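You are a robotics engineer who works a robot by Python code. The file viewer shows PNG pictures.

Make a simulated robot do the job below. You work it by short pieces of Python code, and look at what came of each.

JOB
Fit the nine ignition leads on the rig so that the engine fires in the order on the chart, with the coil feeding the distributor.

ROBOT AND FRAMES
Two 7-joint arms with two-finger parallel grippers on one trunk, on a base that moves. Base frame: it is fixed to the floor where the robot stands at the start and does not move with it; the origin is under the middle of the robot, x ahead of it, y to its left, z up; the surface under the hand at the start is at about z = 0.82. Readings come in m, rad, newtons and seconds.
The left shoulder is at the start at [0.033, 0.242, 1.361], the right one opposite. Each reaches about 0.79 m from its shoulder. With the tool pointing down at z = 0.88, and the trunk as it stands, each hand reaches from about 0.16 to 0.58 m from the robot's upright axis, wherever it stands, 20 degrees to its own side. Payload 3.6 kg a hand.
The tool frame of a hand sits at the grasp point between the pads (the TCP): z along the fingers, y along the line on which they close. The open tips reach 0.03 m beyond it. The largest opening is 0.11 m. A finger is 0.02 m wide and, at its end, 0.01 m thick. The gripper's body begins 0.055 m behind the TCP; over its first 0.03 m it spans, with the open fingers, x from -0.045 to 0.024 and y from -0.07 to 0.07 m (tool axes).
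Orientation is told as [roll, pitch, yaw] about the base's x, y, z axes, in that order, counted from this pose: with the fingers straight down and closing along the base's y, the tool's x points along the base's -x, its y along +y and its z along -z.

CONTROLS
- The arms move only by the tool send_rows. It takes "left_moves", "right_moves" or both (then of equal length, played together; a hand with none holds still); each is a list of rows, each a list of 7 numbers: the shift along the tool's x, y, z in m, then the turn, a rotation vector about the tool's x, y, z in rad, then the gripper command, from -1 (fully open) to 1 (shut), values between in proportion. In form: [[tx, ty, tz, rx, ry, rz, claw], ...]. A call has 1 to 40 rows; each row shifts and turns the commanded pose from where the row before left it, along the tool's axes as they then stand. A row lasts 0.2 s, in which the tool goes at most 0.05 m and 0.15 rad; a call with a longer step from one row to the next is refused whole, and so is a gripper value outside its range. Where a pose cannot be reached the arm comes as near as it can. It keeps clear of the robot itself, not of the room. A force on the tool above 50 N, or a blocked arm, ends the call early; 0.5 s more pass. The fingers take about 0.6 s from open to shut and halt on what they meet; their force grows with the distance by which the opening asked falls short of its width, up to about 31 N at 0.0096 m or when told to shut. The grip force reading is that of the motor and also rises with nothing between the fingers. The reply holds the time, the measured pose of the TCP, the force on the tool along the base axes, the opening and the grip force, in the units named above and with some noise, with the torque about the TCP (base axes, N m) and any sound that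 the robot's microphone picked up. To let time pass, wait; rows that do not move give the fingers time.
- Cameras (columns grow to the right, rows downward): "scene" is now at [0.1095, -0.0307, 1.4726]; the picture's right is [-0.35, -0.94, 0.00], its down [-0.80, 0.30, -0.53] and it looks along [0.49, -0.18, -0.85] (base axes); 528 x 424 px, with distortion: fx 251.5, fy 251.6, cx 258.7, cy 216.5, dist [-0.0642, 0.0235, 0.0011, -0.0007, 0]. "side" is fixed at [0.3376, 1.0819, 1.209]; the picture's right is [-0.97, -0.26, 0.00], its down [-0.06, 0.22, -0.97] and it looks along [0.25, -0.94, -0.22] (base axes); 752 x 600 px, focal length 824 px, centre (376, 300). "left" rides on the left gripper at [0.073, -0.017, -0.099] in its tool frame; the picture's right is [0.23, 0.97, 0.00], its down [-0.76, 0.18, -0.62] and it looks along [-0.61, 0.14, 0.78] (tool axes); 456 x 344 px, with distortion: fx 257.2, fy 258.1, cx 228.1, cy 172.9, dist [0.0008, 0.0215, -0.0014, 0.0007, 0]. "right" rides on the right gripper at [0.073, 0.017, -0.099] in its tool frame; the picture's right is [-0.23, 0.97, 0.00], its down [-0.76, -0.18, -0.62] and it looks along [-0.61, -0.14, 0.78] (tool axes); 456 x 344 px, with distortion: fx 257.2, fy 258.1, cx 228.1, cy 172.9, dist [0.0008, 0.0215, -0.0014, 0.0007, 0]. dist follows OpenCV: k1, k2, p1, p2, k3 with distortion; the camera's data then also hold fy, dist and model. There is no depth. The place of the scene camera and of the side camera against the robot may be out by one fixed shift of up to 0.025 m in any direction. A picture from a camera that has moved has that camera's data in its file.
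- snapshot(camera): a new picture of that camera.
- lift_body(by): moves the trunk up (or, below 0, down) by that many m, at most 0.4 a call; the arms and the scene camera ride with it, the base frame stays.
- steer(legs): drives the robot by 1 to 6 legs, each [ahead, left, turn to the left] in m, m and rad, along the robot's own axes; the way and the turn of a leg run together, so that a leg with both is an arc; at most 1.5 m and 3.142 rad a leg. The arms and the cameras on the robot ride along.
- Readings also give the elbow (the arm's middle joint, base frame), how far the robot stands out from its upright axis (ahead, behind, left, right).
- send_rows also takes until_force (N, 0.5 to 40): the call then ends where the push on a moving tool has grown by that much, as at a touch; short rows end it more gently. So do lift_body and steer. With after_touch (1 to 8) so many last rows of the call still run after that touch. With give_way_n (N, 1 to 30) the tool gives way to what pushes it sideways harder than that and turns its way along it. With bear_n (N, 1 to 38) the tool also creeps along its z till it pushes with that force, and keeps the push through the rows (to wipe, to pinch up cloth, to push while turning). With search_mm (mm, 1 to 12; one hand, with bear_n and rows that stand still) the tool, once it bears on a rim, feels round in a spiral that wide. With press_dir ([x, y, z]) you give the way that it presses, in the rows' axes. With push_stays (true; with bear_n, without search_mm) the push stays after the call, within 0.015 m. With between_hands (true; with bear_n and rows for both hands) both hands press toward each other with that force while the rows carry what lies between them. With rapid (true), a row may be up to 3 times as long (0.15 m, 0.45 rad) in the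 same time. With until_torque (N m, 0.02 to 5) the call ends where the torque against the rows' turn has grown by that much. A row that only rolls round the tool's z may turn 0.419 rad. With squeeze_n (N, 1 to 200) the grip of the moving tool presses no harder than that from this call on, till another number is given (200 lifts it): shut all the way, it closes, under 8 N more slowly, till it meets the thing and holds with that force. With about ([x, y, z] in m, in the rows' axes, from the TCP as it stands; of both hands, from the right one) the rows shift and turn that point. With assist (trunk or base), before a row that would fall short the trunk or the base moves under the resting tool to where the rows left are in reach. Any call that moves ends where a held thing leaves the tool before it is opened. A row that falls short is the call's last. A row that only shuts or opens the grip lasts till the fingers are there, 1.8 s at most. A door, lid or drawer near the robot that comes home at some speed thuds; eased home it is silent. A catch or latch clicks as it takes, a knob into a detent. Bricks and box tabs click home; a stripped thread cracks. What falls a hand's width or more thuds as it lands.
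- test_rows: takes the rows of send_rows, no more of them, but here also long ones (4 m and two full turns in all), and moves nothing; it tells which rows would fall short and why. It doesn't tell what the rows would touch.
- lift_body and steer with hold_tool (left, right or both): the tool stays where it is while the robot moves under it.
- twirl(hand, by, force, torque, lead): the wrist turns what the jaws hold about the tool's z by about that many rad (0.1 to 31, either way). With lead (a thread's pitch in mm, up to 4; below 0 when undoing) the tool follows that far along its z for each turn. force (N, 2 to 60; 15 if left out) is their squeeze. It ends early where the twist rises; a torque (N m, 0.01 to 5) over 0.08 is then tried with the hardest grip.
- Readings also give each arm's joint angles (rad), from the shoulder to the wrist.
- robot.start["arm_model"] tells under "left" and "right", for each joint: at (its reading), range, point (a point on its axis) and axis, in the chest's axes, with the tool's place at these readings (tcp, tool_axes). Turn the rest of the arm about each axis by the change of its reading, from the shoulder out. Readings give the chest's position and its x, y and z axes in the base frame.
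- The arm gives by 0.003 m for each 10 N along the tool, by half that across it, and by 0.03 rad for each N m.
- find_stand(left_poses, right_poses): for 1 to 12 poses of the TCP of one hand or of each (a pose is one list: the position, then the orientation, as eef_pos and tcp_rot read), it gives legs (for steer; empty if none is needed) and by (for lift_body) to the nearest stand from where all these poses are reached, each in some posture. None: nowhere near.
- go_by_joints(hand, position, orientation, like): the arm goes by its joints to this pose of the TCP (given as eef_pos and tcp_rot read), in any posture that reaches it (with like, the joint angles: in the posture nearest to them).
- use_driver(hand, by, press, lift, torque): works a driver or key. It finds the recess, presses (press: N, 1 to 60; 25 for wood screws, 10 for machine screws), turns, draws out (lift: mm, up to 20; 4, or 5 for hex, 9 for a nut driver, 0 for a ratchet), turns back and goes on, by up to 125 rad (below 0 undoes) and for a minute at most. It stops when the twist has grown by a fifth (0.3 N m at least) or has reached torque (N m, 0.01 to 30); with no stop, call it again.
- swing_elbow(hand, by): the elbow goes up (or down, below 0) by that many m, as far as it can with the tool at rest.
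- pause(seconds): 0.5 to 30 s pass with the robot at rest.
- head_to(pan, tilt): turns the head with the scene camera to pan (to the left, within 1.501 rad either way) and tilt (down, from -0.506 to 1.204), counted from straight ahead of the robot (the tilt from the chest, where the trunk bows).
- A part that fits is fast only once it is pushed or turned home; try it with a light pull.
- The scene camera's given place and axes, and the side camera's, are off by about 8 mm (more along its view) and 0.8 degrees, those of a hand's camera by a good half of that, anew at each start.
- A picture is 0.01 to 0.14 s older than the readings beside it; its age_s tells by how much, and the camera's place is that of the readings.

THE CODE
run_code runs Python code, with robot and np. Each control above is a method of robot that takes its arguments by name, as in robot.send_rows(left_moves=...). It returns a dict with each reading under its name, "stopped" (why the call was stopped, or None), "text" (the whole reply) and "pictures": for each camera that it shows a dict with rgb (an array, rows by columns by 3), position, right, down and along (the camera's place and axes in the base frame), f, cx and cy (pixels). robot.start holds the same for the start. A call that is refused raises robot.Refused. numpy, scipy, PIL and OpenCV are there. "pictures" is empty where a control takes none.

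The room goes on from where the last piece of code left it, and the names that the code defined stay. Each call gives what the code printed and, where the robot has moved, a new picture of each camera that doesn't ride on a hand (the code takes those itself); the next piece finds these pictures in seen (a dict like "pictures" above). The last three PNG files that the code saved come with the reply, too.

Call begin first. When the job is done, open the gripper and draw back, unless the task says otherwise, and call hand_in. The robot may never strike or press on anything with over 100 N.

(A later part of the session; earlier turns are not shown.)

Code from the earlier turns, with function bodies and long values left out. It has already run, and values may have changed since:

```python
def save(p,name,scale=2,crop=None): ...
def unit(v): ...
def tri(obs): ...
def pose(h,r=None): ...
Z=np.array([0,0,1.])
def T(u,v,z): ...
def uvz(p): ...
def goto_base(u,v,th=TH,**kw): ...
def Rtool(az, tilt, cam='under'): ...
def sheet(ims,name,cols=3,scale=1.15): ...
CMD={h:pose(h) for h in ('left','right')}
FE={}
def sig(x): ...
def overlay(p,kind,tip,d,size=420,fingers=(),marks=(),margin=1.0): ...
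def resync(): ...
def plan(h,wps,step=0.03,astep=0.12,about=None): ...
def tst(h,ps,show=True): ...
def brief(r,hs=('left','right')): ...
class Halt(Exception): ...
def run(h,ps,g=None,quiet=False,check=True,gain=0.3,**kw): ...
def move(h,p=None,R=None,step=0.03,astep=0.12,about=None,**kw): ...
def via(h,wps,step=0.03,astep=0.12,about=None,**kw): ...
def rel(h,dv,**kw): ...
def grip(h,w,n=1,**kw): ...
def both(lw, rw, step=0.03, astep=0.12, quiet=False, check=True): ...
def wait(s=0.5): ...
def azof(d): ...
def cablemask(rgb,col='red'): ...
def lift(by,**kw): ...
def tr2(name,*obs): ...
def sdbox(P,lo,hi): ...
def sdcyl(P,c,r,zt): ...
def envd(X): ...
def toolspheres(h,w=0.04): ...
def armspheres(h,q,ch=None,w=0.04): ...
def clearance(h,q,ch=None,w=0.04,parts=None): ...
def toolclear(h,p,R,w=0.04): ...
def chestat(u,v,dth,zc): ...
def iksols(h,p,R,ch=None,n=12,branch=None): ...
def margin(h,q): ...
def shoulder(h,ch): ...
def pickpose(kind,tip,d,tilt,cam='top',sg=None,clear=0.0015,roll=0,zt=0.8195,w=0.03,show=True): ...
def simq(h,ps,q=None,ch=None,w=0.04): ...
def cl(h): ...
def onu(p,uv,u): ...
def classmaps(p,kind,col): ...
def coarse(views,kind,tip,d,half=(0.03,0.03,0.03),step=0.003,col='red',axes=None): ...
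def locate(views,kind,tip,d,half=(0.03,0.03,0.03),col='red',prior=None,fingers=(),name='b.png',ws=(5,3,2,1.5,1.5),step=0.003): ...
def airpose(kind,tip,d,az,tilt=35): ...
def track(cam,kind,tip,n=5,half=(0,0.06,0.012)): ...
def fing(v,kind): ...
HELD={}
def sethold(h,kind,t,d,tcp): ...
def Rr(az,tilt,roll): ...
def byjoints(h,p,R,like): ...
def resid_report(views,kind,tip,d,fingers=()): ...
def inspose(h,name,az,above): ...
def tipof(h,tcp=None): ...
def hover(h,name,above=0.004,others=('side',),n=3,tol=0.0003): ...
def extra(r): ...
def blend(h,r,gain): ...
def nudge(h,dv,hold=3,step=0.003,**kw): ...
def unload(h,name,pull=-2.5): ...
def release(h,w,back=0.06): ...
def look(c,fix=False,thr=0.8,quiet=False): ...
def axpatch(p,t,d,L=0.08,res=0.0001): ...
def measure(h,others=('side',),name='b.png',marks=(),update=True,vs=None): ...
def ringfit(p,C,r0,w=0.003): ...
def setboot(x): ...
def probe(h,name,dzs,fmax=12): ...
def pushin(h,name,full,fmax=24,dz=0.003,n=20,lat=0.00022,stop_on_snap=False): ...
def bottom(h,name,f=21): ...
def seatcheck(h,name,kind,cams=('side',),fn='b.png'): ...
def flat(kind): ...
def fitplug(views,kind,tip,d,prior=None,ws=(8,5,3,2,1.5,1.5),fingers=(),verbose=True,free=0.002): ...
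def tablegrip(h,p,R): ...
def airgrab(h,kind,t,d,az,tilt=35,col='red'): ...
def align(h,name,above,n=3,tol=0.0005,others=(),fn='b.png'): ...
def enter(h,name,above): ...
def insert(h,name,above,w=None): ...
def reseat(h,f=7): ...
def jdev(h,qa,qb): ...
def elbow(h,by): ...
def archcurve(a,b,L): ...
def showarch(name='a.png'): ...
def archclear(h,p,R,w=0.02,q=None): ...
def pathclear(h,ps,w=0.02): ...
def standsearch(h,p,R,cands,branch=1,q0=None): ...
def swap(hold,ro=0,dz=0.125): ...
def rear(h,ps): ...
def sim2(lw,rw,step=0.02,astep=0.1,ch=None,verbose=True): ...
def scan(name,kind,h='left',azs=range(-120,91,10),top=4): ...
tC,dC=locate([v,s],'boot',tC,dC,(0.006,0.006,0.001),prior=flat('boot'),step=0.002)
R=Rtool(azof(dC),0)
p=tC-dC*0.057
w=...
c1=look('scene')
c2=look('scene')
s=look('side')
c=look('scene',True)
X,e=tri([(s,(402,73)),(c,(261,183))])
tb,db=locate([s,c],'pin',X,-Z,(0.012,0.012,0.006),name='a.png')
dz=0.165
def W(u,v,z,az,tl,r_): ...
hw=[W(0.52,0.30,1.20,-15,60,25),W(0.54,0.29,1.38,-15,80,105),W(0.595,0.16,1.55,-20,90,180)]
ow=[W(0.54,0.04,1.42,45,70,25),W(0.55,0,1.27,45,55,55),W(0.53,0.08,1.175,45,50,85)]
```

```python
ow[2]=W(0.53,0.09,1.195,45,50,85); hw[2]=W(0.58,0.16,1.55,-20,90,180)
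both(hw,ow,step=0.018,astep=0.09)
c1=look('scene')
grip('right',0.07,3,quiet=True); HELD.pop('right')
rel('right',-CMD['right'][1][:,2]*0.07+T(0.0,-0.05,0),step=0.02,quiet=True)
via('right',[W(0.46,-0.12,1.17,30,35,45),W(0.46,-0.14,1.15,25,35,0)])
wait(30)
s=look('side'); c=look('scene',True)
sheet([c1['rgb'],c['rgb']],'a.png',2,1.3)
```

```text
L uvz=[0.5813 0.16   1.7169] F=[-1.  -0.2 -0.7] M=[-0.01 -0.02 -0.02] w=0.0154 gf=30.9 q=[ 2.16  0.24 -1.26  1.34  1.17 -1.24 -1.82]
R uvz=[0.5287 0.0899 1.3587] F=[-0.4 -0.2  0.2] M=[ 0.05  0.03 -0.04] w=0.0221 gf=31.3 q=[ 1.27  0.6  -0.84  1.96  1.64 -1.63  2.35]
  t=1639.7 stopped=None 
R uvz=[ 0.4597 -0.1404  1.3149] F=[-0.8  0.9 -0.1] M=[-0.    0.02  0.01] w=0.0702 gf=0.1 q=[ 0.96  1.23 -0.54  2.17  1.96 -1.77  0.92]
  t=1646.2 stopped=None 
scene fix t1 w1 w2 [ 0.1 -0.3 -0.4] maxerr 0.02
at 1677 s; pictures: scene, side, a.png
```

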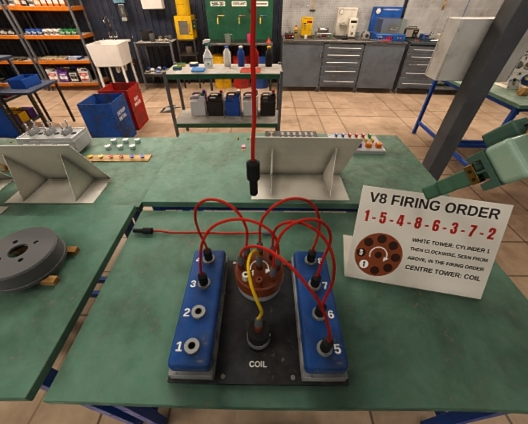

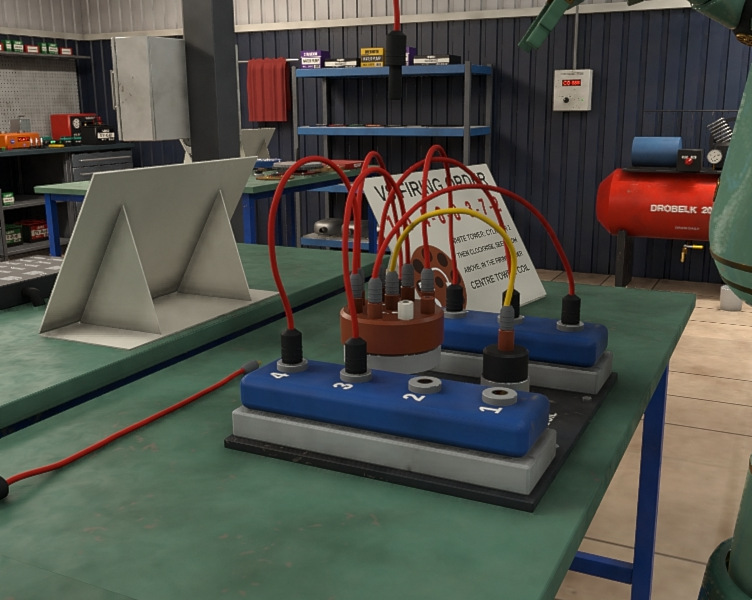

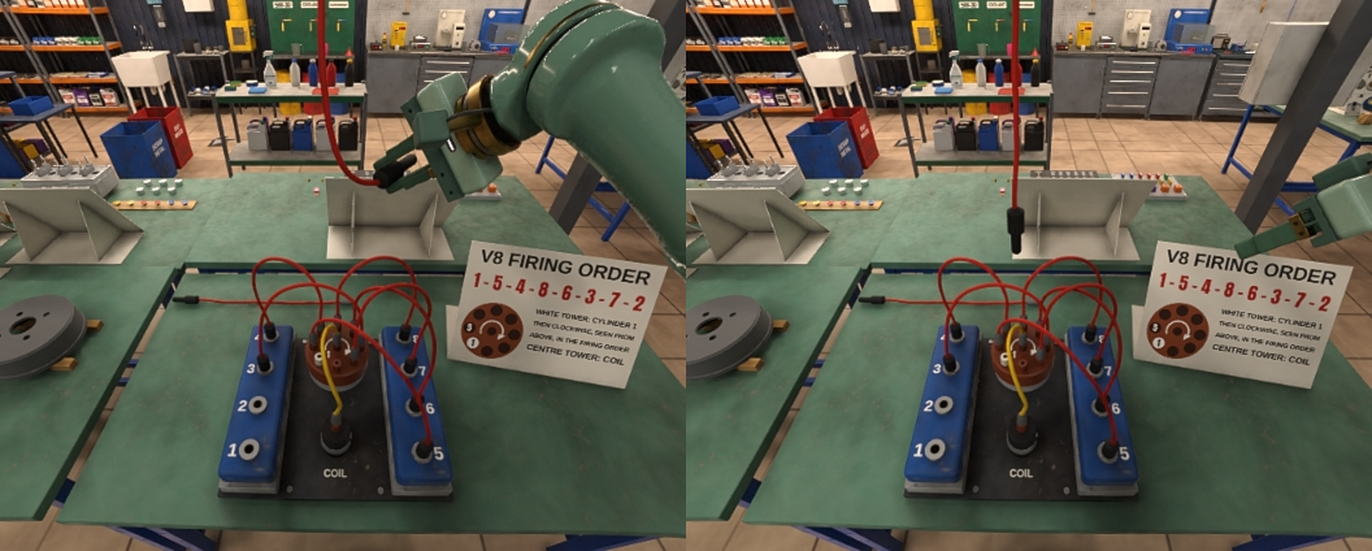

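```python
X,e=tri([(s,(395,99)),(c,(254,196))]); print(uvz(X),e)
tb,db=locate([s,c],'boot',X,-Z,(0.012,0.012,0.006),name='a.png')
airgrab('right','boot',tb,db,25); print(HELD)
for az in (-90,-80,-70,-60,-50):
    p,R=inspose('left','t2',az,-0.016); p2,_=inspose('left','t2',az,0.012)
    print(az,uvz(p),archclear('left',p,R,0.02),archclear('left',p2,R,0.02))
AZ=-70
ph,Rh=inspose('left','t2',AZ,0.012); fw=unit([Rh[0,2],Rh[1,2],0])
lw=[(T(0.54,0.29,1.56),Rr(-20,80,110)),(T(0.52,0.31,1.36),Rr(-35,58,35)),(ph-fw*0.085+Z*0.17+T(-0.01,0,0),Rh),(ph-fw*0.075+Z*0.04+T(-0.008,0,0),Rh),(ph-fw*0.03+Z*0.006,Rh),(ph,Rh)]
rw=[(T(0.53,0.05,1.36),Rr(20,58,-25)),(T(0.54,0.04,1.52),Rr(20,80,-105)),(T(0.55,0.14,1.53),Rr(24,86,-165)),(T(0.54,0.17,1.42),Rr(26,82,-165)),(T(0.54,0.17,1.375),Rr(26,80,-165)),(T(0.54,0.17,1.35),Rr(26,80,-165))]
sim2(lw,rw)
```

```text
[0.5442 0.1786 1.213 ] [2.4, 2.4]
coarse score 3.95 shift [-0.009 -0.     0.003]
fit boot ['side: n=79/111 mad=0.28 off=-1.8', 'scene: n=39/59 mad=0.24 off=-0.4']
boot tip [0.5352 0.1777 1.2138] dir [ 0.0081 -0.0065 -0.9999]
right no fix
fit boot ['right: n=118/155 mad=0.33 off=-0.3', 'side: n=23/111 mad=0.47 off=0.1']
boot tip [0.5445 0.1753 1.2175] dir [ 0.1807  0.0231 -0.9833]
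right no fix
fit boot ['right: n=134/154 mad=0.23 off=-4.0', 'side: n=23/111 mad=0.55 off=0.2']
boot tip [0.5421 0.1748 1.2182] dir [ 0.1397  0.0238 -0.9899]
right no fix
fit boot ['right: n=136/154 mad=0.22 off=-3.9', 'side: n=22/111 mad=0.60 off=0.1']
boot tip [0.542  0.1748 1.2182] dir [ 0.1391  0.0245 -0.99  ]
R uvz=[0.5217 0.1679 1.2893] F=[ 0.3 -0.5 -0.4] M=[-0.03  0.03  0.01] w=0.022 gf=31.2 q=[ 1.26  0.29 -1.07  1.92  1.37 -1.99  1.52]
  t=1694.6 stopped=None 
right no fix
in hand right ('boot', array([0.0324, 0.0005, 0.066 ]), array([0.575 , 0.0038, 0.8181])) angle 35.1
fit boot ['right: n=149/165 mad=0.24 off=-2.7', 'side: n=13/93 mad=0.26 off=0.2']
in hand right ('boot', array([0.0333, 0.0018, 0.0686]), array([0.5879, 0.0013, 0.8089])) angle 36.0
{'left': ('pin', array([0.0161, 0.0003, 0.0513]), array([0.5514, 0.001 , 0.8342])), 'right': ('boot', array([0.0333, 0.0018, 0.0686]), array([0.5879, 0.0013, 0.8089]))}
-90 [0.5064 0.1824 1.0054] {4: 0.019, 8: 0.046, 6: 0.064, 3: -0.011, 7: 0.042, 'c': -0.001, 5: -0.004} {4: 0.02, 8: 0.052, 6: 0.069, 3: -0.009, 7: 0.039, 'c': 0.002, 5: 0.0}
-80 [0.5038 0.1821 1.0054] {4: 0.027, 8: 0.056, 6: 0.074, 3: 0.005, 7: 0.044, 'c': -0.002, 5: 0.002} {4: 0.026, 8: 0.062, 6: 0.078, 3: -0.006, 7: 0.042, 'c': 0.005, 5: 0.007}
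-70 [0.5013 0.1814 1.0054] {4: 0.036, 8: 0.066, 6: 0.083, 3: 0.018, 7: 0.046, 'c': -0.005, 5: 0.007} {4: 0.035, 8: 0.072, 6: 0.086, 3: -0.007, 7: 0.044, 'c': 0.002, 5: 0.013}
-60 [0.499  0.1803 1.0054] {4: 0.046, 8: 0.077, 6: 0.091, 3: 0.019, 7: 0.047, 'c': -0.015, 5: 0.012} {4: 0.045, 8: 0.081, 6: 0.091, 3: -0.002, 7: 0.045, 'c': -0.0, 5: 0.017}
-50 [0.4969 0.1787 1.0054] {4: 0.056, 8: 0.086, 6: 0.096, 3: 0.022, 7: 0.044, 'c': -0.011, 5: 0.015} {4: 0.055, 8: 0.091, 6: 0.095, 3: 0.007, 7: 0.043, 'c': -0.002, 5: 0.021}
arms 0.175 margin 0.34 err 0.0003 span max 0.396 end 0.287 arch L 0.372 R 0.122 [ 1.8  0.7 -1.1  2.   1.2 -1.5 -0.5] [ 1.2  0.7 -0.9  2.2  1.3 -1.8  1. ]
arms 0.196 margin 0.34 err 0.0003 span max 0.289 end 0.289 arch L 0.187 R 0.183 [ 1.4  0.9 -1.1  2.2  1.4 -1.3  0.4] [ 1.5  0.7 -0.9  2.1  1.2 -1.5 -0.5]
arms 0.184 margin 0.36 err 0.0002 span max 0.345 end 0.345 arch L 0.073 R 0.306 [ 1.3  0.8 -1.3  2.   1.8 -1.3  0.3] [ 1.7  0.5 -1.2  2.   0.9 -1.4 -1.3]
arms 0.175 margin 0.43 err 0.0000 span max 0.351 end 0.351 arch L 0.028 R 0.214 [ 1.   0.7 -1.3  1.8  1.5 -1.1  0.1] [ 1.5  0.5 -1.3  2.1  0.7 -1.4 -1.2]
arms 0.142 margin 0.42 err 0.0003 span max 0.344 end 0.331 arch L -0.008 R 0.174 [ 1.   0.5 -1.4  1.6  1.4 -1.1  0.1] [ 1.4  0.5 -1.3  2.1  0.6 -1.4 -1.2]
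arms 0.112 margin 0.41 err 0.0003 span max 0.320 end 0.310 arch L -0.010 R 0.150 [ 1.   0.4 -1.4  1.5  1.4 -1.1  0.1] [ 1.4  0.5 -1.4  2.1  0.5 -1.4 -1.2]
at 1695 s; pictures: scene, side, a.png, b.png
```

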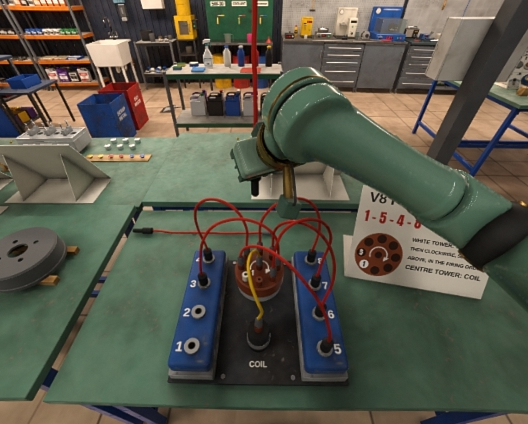

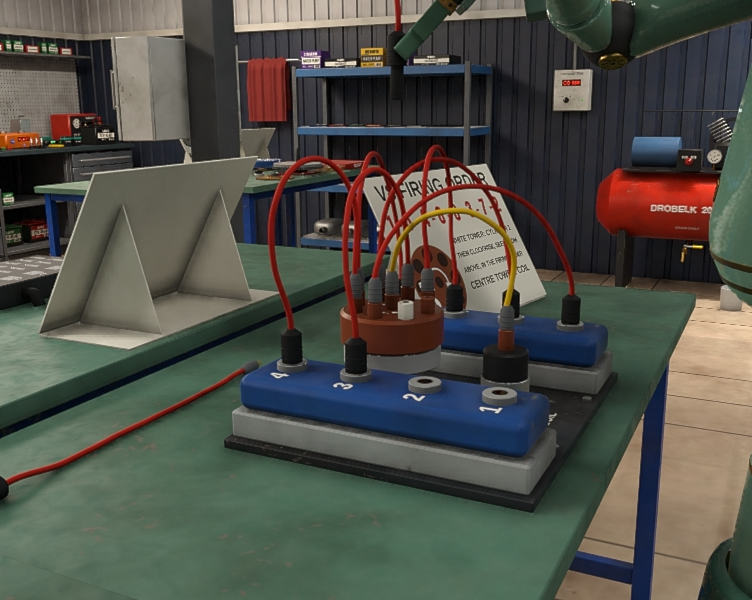

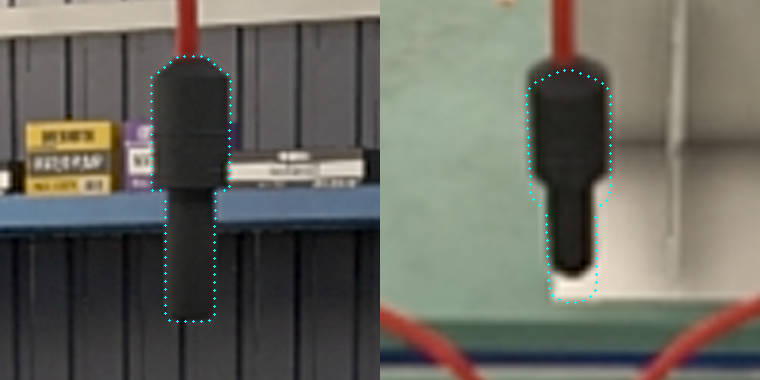

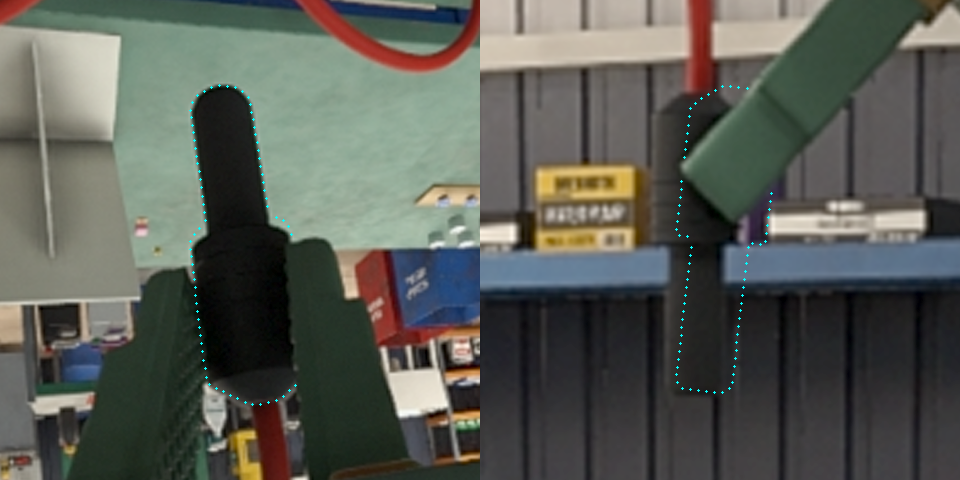

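```python
grip('right',0.06,3,quiet=True); HELD.pop('right')
R=CMD['right'][1]; fw=unit([R[0,2],R[1,2],0])
move('right',CMD['right'][0]-fw*0.04,None,step=0.01,quiet=True)
wait(15)
vr=look('right'); s=look('side')
for i in range(2):
    s2=look('side'); print(np.abs(s2['rgb'][20:110,370:420].astype(int)-s['rgb'][20:110,370:420]).mean()); wait(0.4)
tb,db=locate([vr,s2],'boot',T(0.545,0.177,1.214),-Z,(0.012,0.012,0.005),step=0.002)
```

```text
0.7912592592592592
Traceback (most recent call last):
  File "code153", line 8, in <module>
    s2=look('side'); print(np.abs(s2['rgb'][20:110,370:420].astype(int)-s['rgb'][20:110,370:420]).mean()); wait(0.4)
                                                                                                           ~~~~^^^^^
  File "code18", line 66, in wait
    def wait(s=0.5): return upd(robot.pause(seconds=s))
                                ~~~~~~~~~~~^^^^^^^^^^^
Refused: 0.4 is not a number from 0.5 to 30
at 1713 s; pictures: scene, side
```

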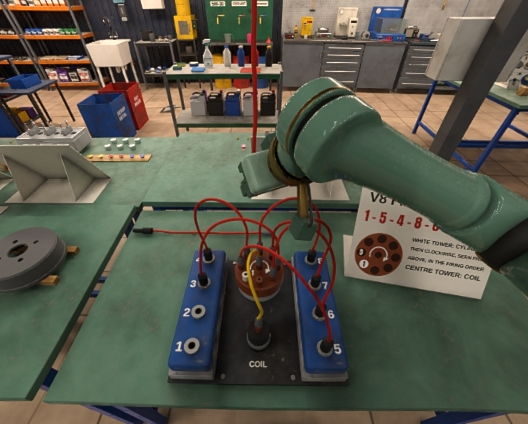

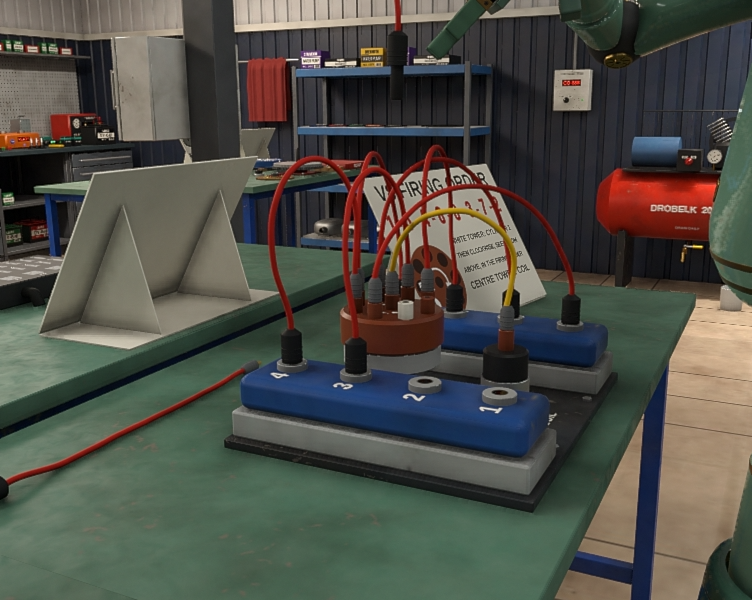

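```python
for i in range(2):
    vr=look('right'); s=look('side')
    tb,db=locate([vr,s],'boot',T(0.545,0.177,1.214),-Z,(0.012,0.012,0.005),step=0.002)
    wait(0.7)
```

```text
coarse score 4.68 shift [-0.002  0.    -0.003]
fit boot ['right: n=158/166 mad=0.23 off=-1.6', 'side: n=87/109 mad=0.20 off=0.5']
boot tip [0.546  0.1755 1.2143] dir [ 0.0319 -0.0192 -0.9993]
coarse score 4.68 shift [-0.002  0.    -0.003]
fit boot ['right: n=156/166 mad=0.23 off=-1.8', 'side: n=83/109 mad=0.19 off=0.6']
boot tip [0.5459 0.1755 1.2143] dir [ 0.0303 -0.0192 -0.9994]
at 1714 s; pictures: scene, side, b.png
```

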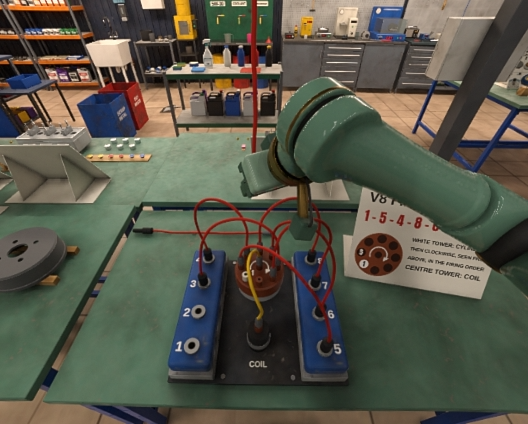

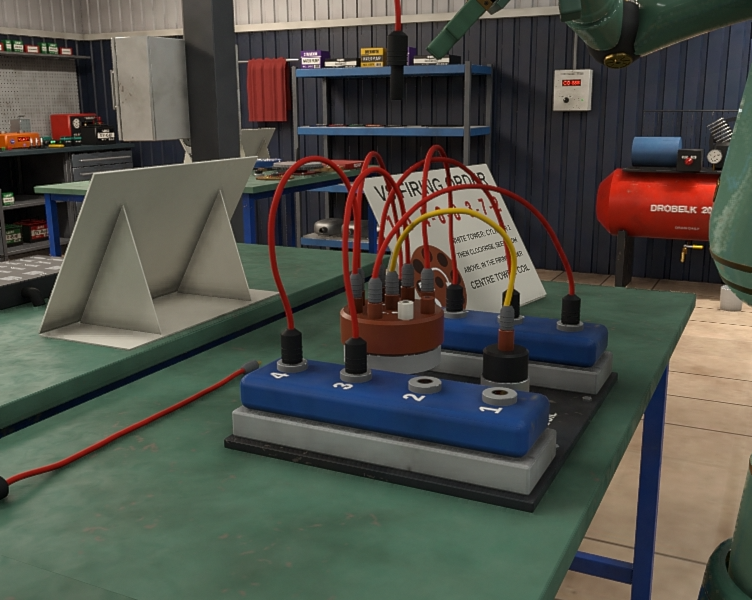

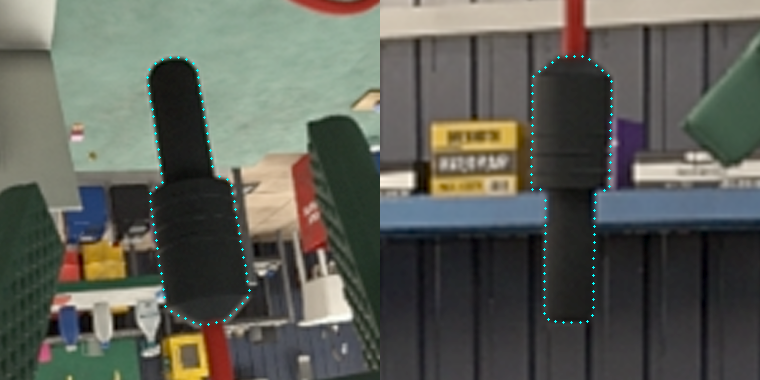

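```python
pa,Ra=airpose('boot',tb,db,25); fw=unit([Ra[0,2],Ra[1,2],0])
via('right',[(pa-fw*0.04,Ra),(pa,Ra)],step=0.01,quiet=True)
grip('right',0.034,2,quiet=True); grip('right',0); wait(0.5)
vs=[look('right'),look('side')]
sethold('right','boot',tb,db,vs[0]['tcp']); HELD['right'][1][1]=0; HELD['right'][2][1]=0
measure('right',vs=vs)
sim2(lw,rw)
```

```text
R uvz=[0.5337 0.1729 1.2894] F=[ 0.4 -0.1  0.4] M=[ 0.06  0.   -0.02] w=0.0222 gf=31.1 q=[ 1.3   0.24 -1.06  1.78  1.51 -2.04  1.49]
  t=1717.4 stopped=None 
in hand right ('boot', array([0.0333, 0.0004, 0.067 ]), array([0.5744, 0.0011, 0.8186])) angle 35.1
fit boot ['right: n=159/169 mad=0.36 off=-1.0', 'side: n=58/89 mad=0.29 off=-0.1']
in hand right ('boot', array([0.033 , 0.0007, 0.0676]), array([0.5725, 0.005 , 0.8199])) angle 34.9
arms 0.159 margin 0.34 err 0.0003 span max 0.396 end 0.288 arch L 0.372 R 0.122 [ 1.8  0.7 -1.1  2.   1.2 -1.5 -0.5] [ 1.2  0.6 -0.9  2.2  1.3 -1.8  1. ]
arms 0.196 margin 0.34 err 0.0003 span max 0.291 end 0.291 arch L 0.187 R 0.183 [ 1.4  0.9 -1.1  2.2  1.4 -1.3  0.4] [ 1.5  0.7 -0.9  2.1  1.2 -1.5 -0.5]
arms 0.184 margin 0.36 err 0.0002 span max 0.346 end 0.346 arch L 0.073 R 0.306 [ 1.3  0.8 -1.3  2.   1.8 -1.3  0.3] [ 1.7  0.5 -1.2  2.   0.9 -1.4 -1.3]
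arms 0.175 margin 0.43 err 0.0000 span max 0.352 end 0.352 arch L 0.028 R 0.214 [ 1.   0.7 -1.3  1.8  1.5 -1.1  0.1] [ 1.5  0.5 -1.3  2.1  0.7 -1.4 -1.2]
arms 0.142 margin 0.42 err 0.0003 span max 0.345 end 0.332 arch L -0.008 R 0.174 [ 1.   0.5 -1.4  1.6  1.4 -1.1  0.1] [ 1.4  0.5 -1.3  2.1  0.6 -1.4 -1.2]
arms 0.112 margin 0.41 err 0.0003 span max 0.321 end 0.311 arch L -0.010 R 0.150 [ 1.   0.4 -1.4  1.5  1.4 -1.1  0.1] [ 1.4  0.5 -1.4  2.1  0.5 -1.4 -1.2]
at 1718 s; pictures: scene, side, b.png
```

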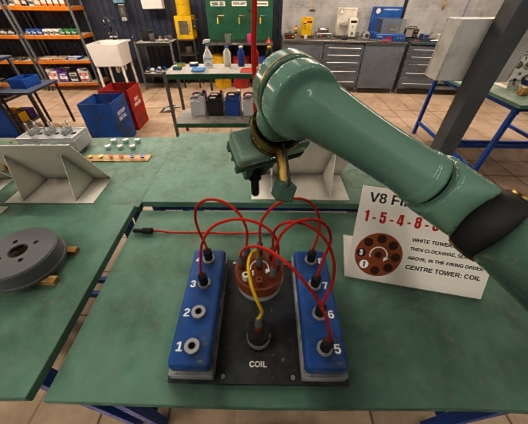

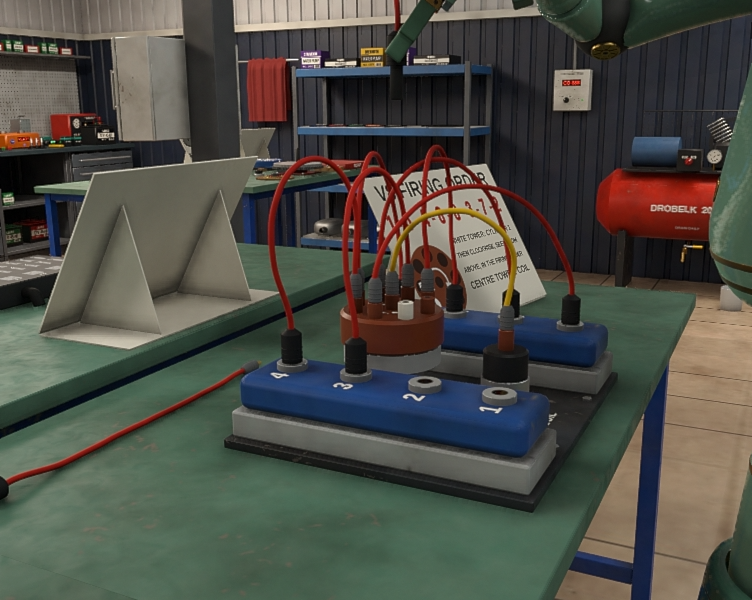

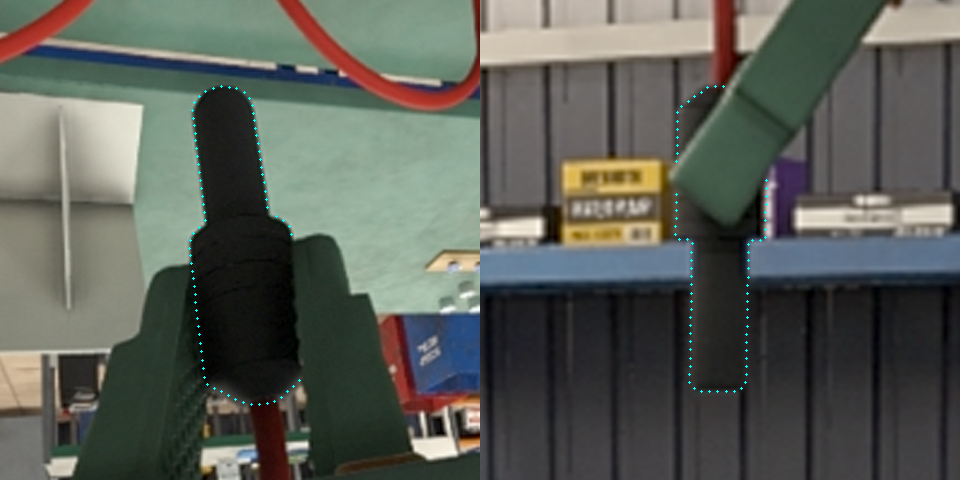

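```python
both(lw[:2],rw[:2],step=0.018,astep=0.09)
both(lw[2:4],rw[2:4],step=0.015,astep=0.08)
save(look('left'),'b.png',1.4)
```

```text
L uvz=[0.5204 0.3117 1.3608] F=[ 0.7  0.5 -0.4] M=[0.02 0.02 0.04] w=0.0154 gf=31.1 q=[ 1.4   0.94 -1.09  2.16  1.43 -1.25  0.39]
R uvz=[0.5393 0.0399 1.5184] F=[ 0.8  0.2 -0.6] M=[0. 0. 0.] w=0.0223 gf=31.6 q=[ 1.52  0.71 -0.88  2.1   1.17 -1.54 -0.48]
  t=1724.4 stopped=None 
L uvz=[0.4671 0.2513 1.0734] F=[0.4 0.5 0.2] M=[-0.02 -0.01  0.01] w=0.0154 gf=31.4 q=[ 1.01  0.71 -1.34  1.84  1.5  -1.11  0.13]
R uvz=[0.541  0.1694 1.4184] F=[-0.5  0.5 -0.2] M=[0.01 0.01 0.  ] w=0.0227 gf=31.0 q=[ 1.5   0.48 -1.28  2.08  0.71 -1.41 -1.24]
  t=1729.5 stopped=None
at 1730 s; pictures: scene, side, b.png
```

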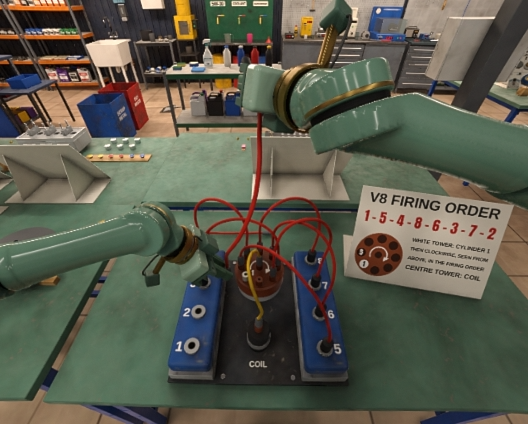

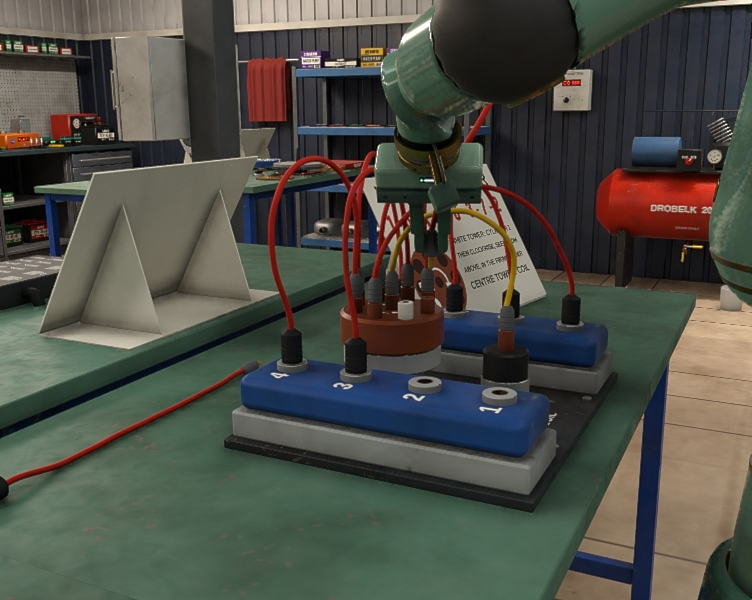

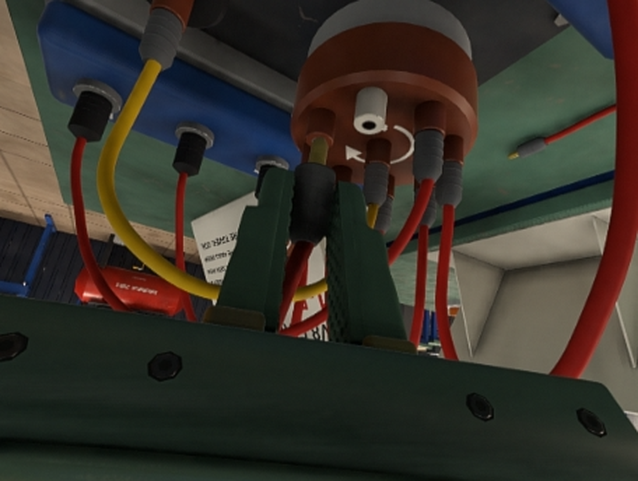

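```python
both(lw[4:],rw[4:],step=0.005,astep=0.08)
align('left','t2',0.012,others=('side',))
```

```text
L uvz=[0.5021 0.1827 1.0321] F=[-0.   0.1 -1. ] M=[-0.01 -0.02  0.02] w=0.0154 gf=30.7 q=[ 0.99  0.45 -1.36  1.55  1.42 -1.07  0.1 ]
R uvz=[0.5413 0.1702 1.3493] F=[-0.6  0.4  1.1] M=[-0.02  0.01 -0.01] w=0.0225 gf=31.6 q=[ 1.36  0.5  -1.35  2.09  0.53 -1.36 -1.21]
  t=1738.1 stopped=None 
left fix t1 t2 [ 1.   0.3 -0.9] maxerr 0.05
fit pin ['left: n=86/109 mad=0.27 off=2.4', 'side: n=56/56 mad=0.22 off=-0.3']
in hand left ('pin', array([0.0164, 0.0003, 0.0504]), array([0.5561, 0.0021, 0.8311])) angle 33.8
 -> err mm [ 0.52 -2.32  0.12] tilt 0.2
left fix t1 t2 [-0.8  0.5 -1. ] maxerr 0.07
fit pin ['left: n=88/110 mad=0.32 off=3.1', 'side: n=57/57 mad=0.32 off=-0.1']
in hand left ('pin', array([0.0163, 0.0003, 0.0505]), array([0.5548, 0.0015, 0.832 ])) angle 33.7
 -> err mm [-0.76  1.3   0.33] tilt 0.14
left fix t1 t2 [ 0.2 -0.1 -0.5] maxerr 0.04
fit pin ['left: n=81/108 mad=0.25 off=2.4', 'side: n=53/54 mad=0.20 off=-0.2']
in hand left ('pin', array([0.0165, 0.0002, 0.0502]), array([0.5543, 0.0036, 0.8323])) angle 33.7
 -> err mm [ 0.96 -0.7  -0.14] tilt 0.18
at 1746 s; pictures: scene, side, b.png
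```

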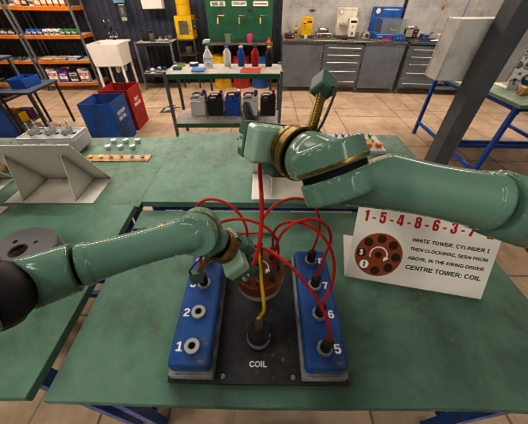

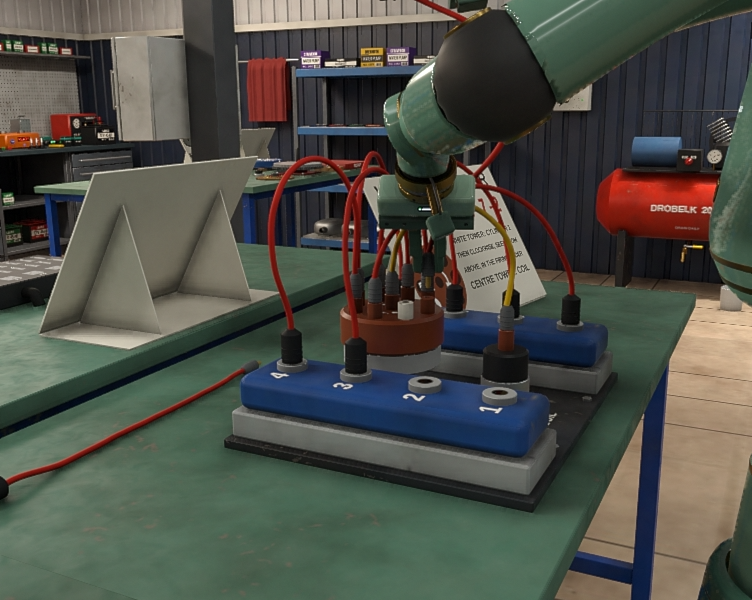

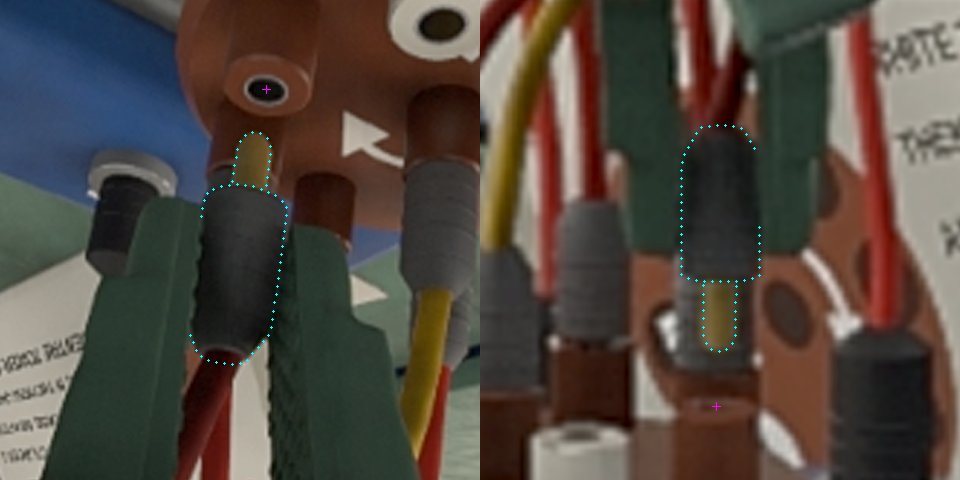

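```python
e=T(0.00096,-0.0007,0)
for i in range(3):
    nudge('left',np.r_[e[:2]*0.7,0])
    e=align('left','t2',0.012,n=1,others=('side',))
    if np.linalg.norm(e[:2])<0.0007: break
if np.linalg.norm(e[:2])<0.0009:
    insert('left','t2',0.012)
    seatcheck('left','t2','pin')
```

```text
left fix t1 t2 [ 0.5  0.6 -0. ] maxerr 0.04
fit pin ['left: n=85/108 mad=0.27 off=2.7', 'side: n=56/56 mad=0.24 off=-0.3']
in hand left ('pin', array([0.0162, 0.0002, 0.0508]), array([0.5557, 0.0018, 0.8314])) angle 33.8
 -> err mm [ 0.25  0.76 -0.22] tilt 0.17
left fix t1 t2 [-0.4 -0.8 -0.5] maxerr 0.02
fit pin ['left: n=89/110 mad=0.33 off=2.3', 'side: n=53/57 mad=0.20 off=-0.2']
in hand left ('pin', array([0.0164, 0.0003, 0.0502]), array([0.5544, 0.0008, 0.8323])) angle 33.7
 -> err mm [-0.16 -0.67  0.04] tilt 0.08
enter [ 0.4  0.3 -4.6] F [-0.3 -1.   0.9] None 
  tip-hole [ 1.5  1.3 -5.5] F [-0.5  0.3  3.7] M [-0.08 -0.06 -0.05]  
  tip-hole [ 0.9  0.7 -8.5] F [-0.7  0.3  3.4] M [-0.05 -0.    0.02]  
  tip-hole [  1.3   1.4 -11.3] F [-1.3  0.7  6.8] M [-0.09 -0.03  0.01]  
  tip-hole [  1.1  -0.6 -11.3] F [0.3 1.3 9.7] M [-0.14 -0.07 -0.01]  
  tip-hole [  0.6  -0.3 -14.1] F [-0.9  2.1  8.9] M [-0.06 -0.03  0.  ]  heard: snap
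  tip-hole [  1.1   0.5 -16.7] F [-0.7  1.7 11.5] M [-0.13 -0.01 -0.03]  
  tip-hole [  1.1   0.4 -16.8] F [-1.4  0.1 17.1] M [-0.22  0.02 -0.01]  
  press -16.8 [-2.   1.9 21.1] 
  up: depth -16.8 F [-1.8 -0.8 13. ] 
  up: depth -16.7 F [-0.6 -1.6  5.2] 
  up: depth -16.7 F [-0.4 -2.2  1. ] 
  up: depth -16.7 F [-1.4 -3.8 -1.5] 
  up: depth -16.7 F [ 0.2 -4.5 -4.9] 
  reseat 7.6 eased [ 0.8 -2.6  1. ] 
  opened F [-0.2  0.3  0.9] cmd-meas [-0.7 -0.3  0.6] 
L uvz=[0.4832 0.2333 1.0536] F=[-0.8 -0.7 -0.3] M=[-0.01  0.01  0.01] w=0.0243 gf=0.1 q=[ 1.01  0.63 -1.36  1.74  1.47 -1.08  0.12]
  t=1779.7 stopped=None 
left fix t1 [ 0.2 -0.4 -0.1] maxerr 0.01
fit pin ['left: n=61/90 mad=0.61 off=1.8', 'side: n=44/60 mad=0.33 off=0.0']
SEAT t2 [ -0.7349   0.6349 -15.6742] [-0.008  -0.0265 -0.9996]
at 1780 s; pictures: scene, side, b.png
```

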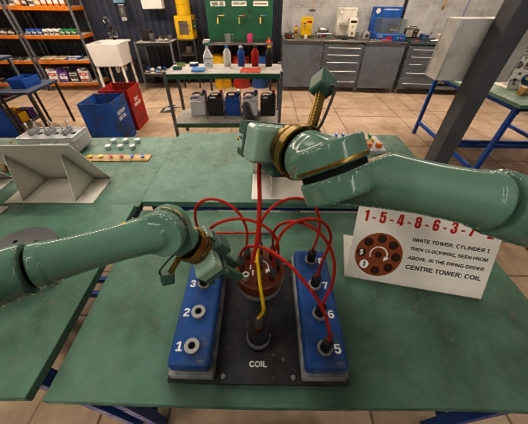

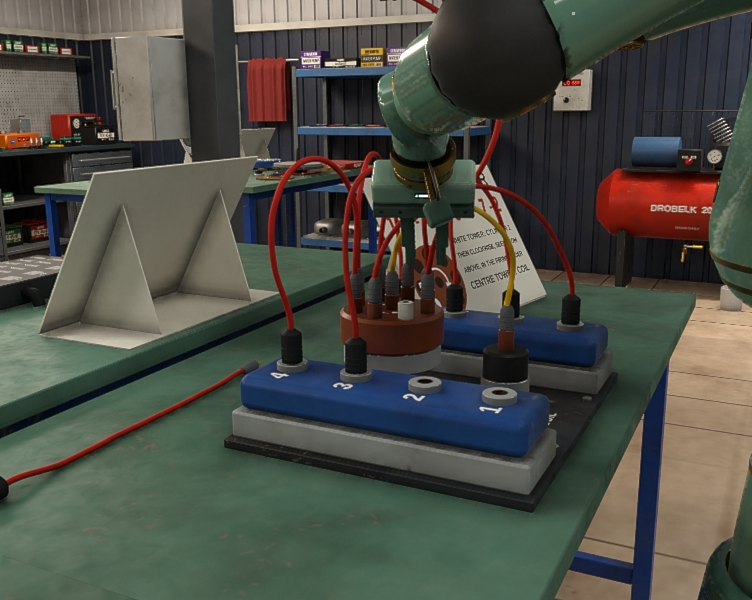

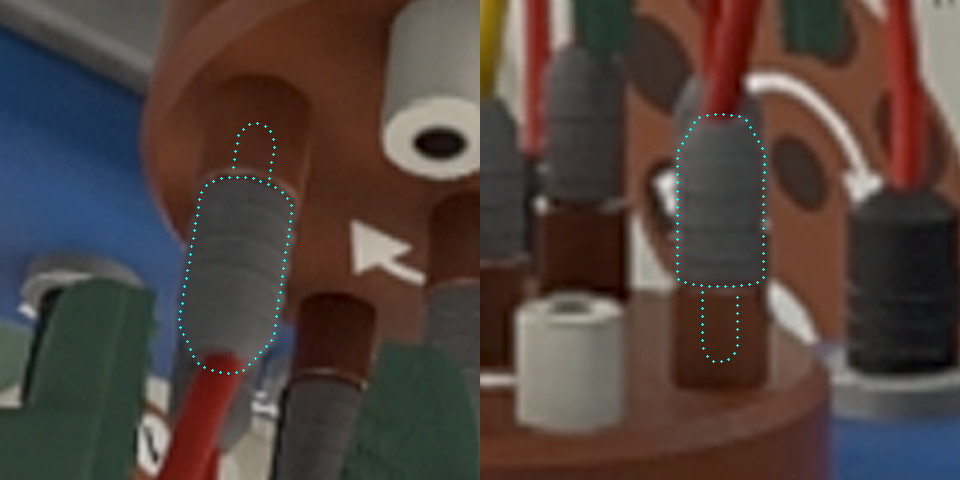

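```python
R=CMD['left'][1]
via('left',[(T(0.45,0.29,1.09),R),(T(0.44,0.40,1.20),Rtool(-45,38)),(T(0.51,0.47,1.34),Rtool(-10,65))],step=0.02)
goto_base(0.0,0.28,hold_tool='right'); resync()
AZ=20
ph,Rh=inspose('right','w2',AZ,0.025)
rw=[(T(0.51,0.21,1.32),Rr(25,72,-115)),(T(0.46,0.26,1.24),Rr(22,56,-55)),(T(0.43,0.305,1.12),Rr(20,40,-12)),(ph+Z*0.03,Rh),(ph,Rh)]
sim2([(None,None)]*5,rw)
for x in rw: 
    r_,d_=rear('right',x); print(uvz(r_),uvz(d_),np.linalg.norm(r_-(FE['t2']+Z*0.03)))
print(tst('right',plan('right',rw,0.04,0.15))); simq('right',plan('right',rw+[(ph-Z*0.065,Rh)]))
```

```text
L uvz=[0.5113 0.4696 1.3397] F=[ 0.5  0.1 -0.8] M=[-0.03  0.    0.  ] w=0.0243 gf=0.0 q=[ 1.17  1.36 -0.98  2.31  1.07 -1.12  1.27]
  t=1785.3 stopped=None 
base uv [0.0006 0.2852] h -0.201 stopped None chest [0.01   0.2797 1.3909]
arms 0.289 margin 0.21 err 0.0002 span max 0.000 end 0.000 arch L 0.341 R 0.147 [ 1.2  1.4 -1.   2.3  1.1 -1.1  1.3] [ 1.2  0.7 -1.1  2.2  0.7 -1.4 -0.6]
arms 0.254 margin 0.21 err 0.0003 span max 0.000 end 0.000 arch L 0.341 R 0.099 [ 1.2  1.4 -1.   2.3  1.1 -1.1  1.3] [ 0.8  0.3 -0.9  2.2  0.9 -1.9  0.4]
arms 0.227 margin 0.21 err 0.0000 span max 0.000 end 0.000 arch L 0.341 R 0.074 [ 1.2  1.4 -1.   2.3  1.1 -1.1  1.3] [ 0.5  0.  -0.9  2.   0.7 -2.   1. ]
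arms 0.231 margin 0.21 err 0.0000 span max 0.000 end 0.000 arch L 0.341 R 0.068 [ 1.2  1.4 -1.   2.3  1.1 -1.1  1.3] [ 0.5  0.  -0.9  1.7  0.6 -1.8  1.2]
arms 0.245 margin 0.21 err 0.0000 span max 0.000 end 0.000 arch L 0.341 R 0.067 [ 1.2  1.4 -1.   2.3  1.1 -1.1  1.3] [ 0.4  0.  -1.   1.7  0.5 -1.7  1.1]
[0.5053 0.2205 1.314 ] [ 0.9934 -0.1116 -0.0276] 0.3186030151211368
[0.4612 0.272  1.2448] [ 0.6324 -0.2472 -0.7341] 0.27015506151518226
[0.4392 0.3115 1.1265] [ 0.1304 -0.074  -0.9887] 0.20328828320070907
[0.4441 0.3225 1.0498] [-0.  0. -1.] 0.17444554864272882
[0.4441 0.3225 1.0198] [-0.  0. -1.] 0.16831889211037088
True
sim right clear (0.038, 'bankL', 'hand') margin 0.32 err 0.0003 q [ 0.44  0.07 -1.03  1.49  0.39 -1.39  1.13]
at 1788 s; pictures: scene, side
```

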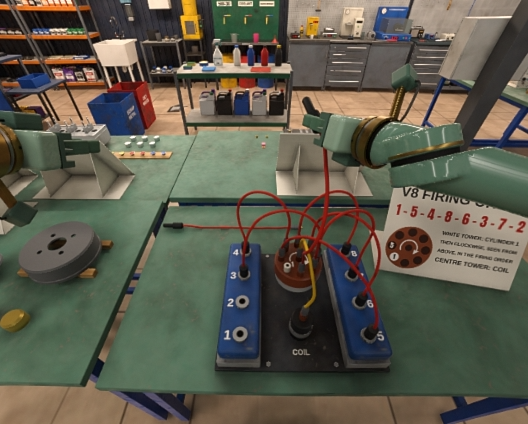

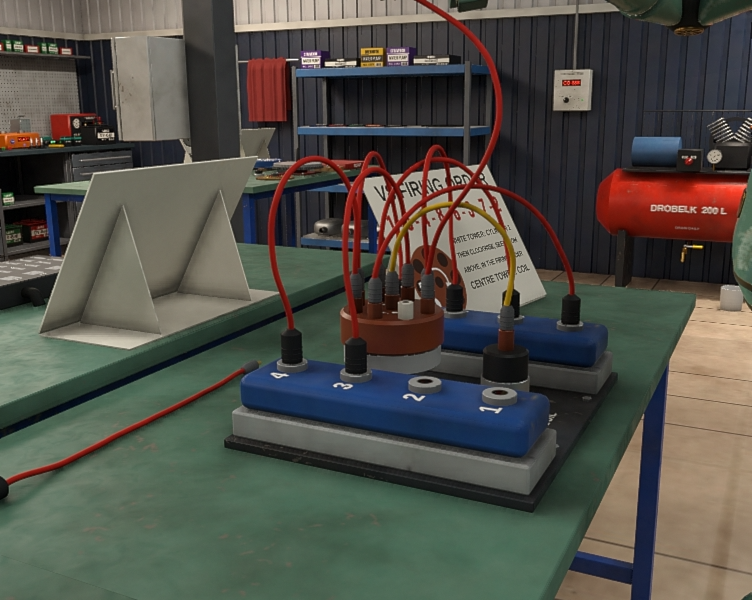

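```python
via('right',rw[:3],step=0.012,astep=0.08)
elbow('right',0.05); cl('right')
via('right',rw[3:],step=0.01,astep=0.08)
align('right','w2',0.025,others=('side',))
```

```text
R uvz=[0.4303 0.3047 1.1194] F=[-0.  -1.3 -0.5] M=[-0.04 -0.06  0.01] w=0.0224 gf=31.1 q=[ 0.5   0.05 -0.87  1.96  0.68 -1.99  1.04]
  t=1796.1 stopped=None 
elbow [ 0.2483 -0.0045  1.1708] [ 0.77  0.22 -1.15  1.96  0.87 -1.92  1.35] None 
clear right (0.07, 'arch3b', 'hand') (0.137, 'arch6a', 'upper') chest z 1.3904
R uvz=[0.4324 0.3177 1.0156] F=[ 0.3 -0.4  1.1] M=[-0.06 -0.03  0.01] w=0.0224 gf=30.9 q=[ 0.66  0.17 -1.22  1.68  0.67 -1.63  1.4 ]
  t=1800.0 stopped=None 
right no fix
fit boot ['right: n=137/168 mad=0.36 off=-2.9', 'side: n=48/89 mad=0.36 off=-0.4']
in hand right ('boot', array([0.0334, 0.0003, 0.067 ]), array([ 0.5715, -0.0005,  0.8206])) angle 34.9
 -> err mm [ 2.    1.99 -1.19] tilt 0.49
right fix w2 [-0.1 -0.  -0. ] maxerr 0.0
fit boot ['right: n=136/168 mad=0.36 off=-4.0', 'side: n=47/90 mad=0.31 off=0.0']
in hand right ('boot', array([0.0339, 0.0005, 0.066 ]), array([0.5785, 0.0007, 0.8157])) angle 35.3
 -> err mm [ 0.47 -1.21 -0.81] tilt 0.81
right fix w2 [-0.2  0.5  0.2] maxerr 0.01
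fit boot ['right: n=138/169 mad=0.37 off=-4.1', 'side: n=49/88 mad=0.34 off=-0.2']
in hand right ('boot', array([0.0339, 0.0004, 0.0661]), array([0.5803, 0.0002, 0.8144])) angle 35.5
 -> err mm [-0.2   0.36  0.14] tilt 0.91
at 1803 s; pictures: scene, side, b.png
```

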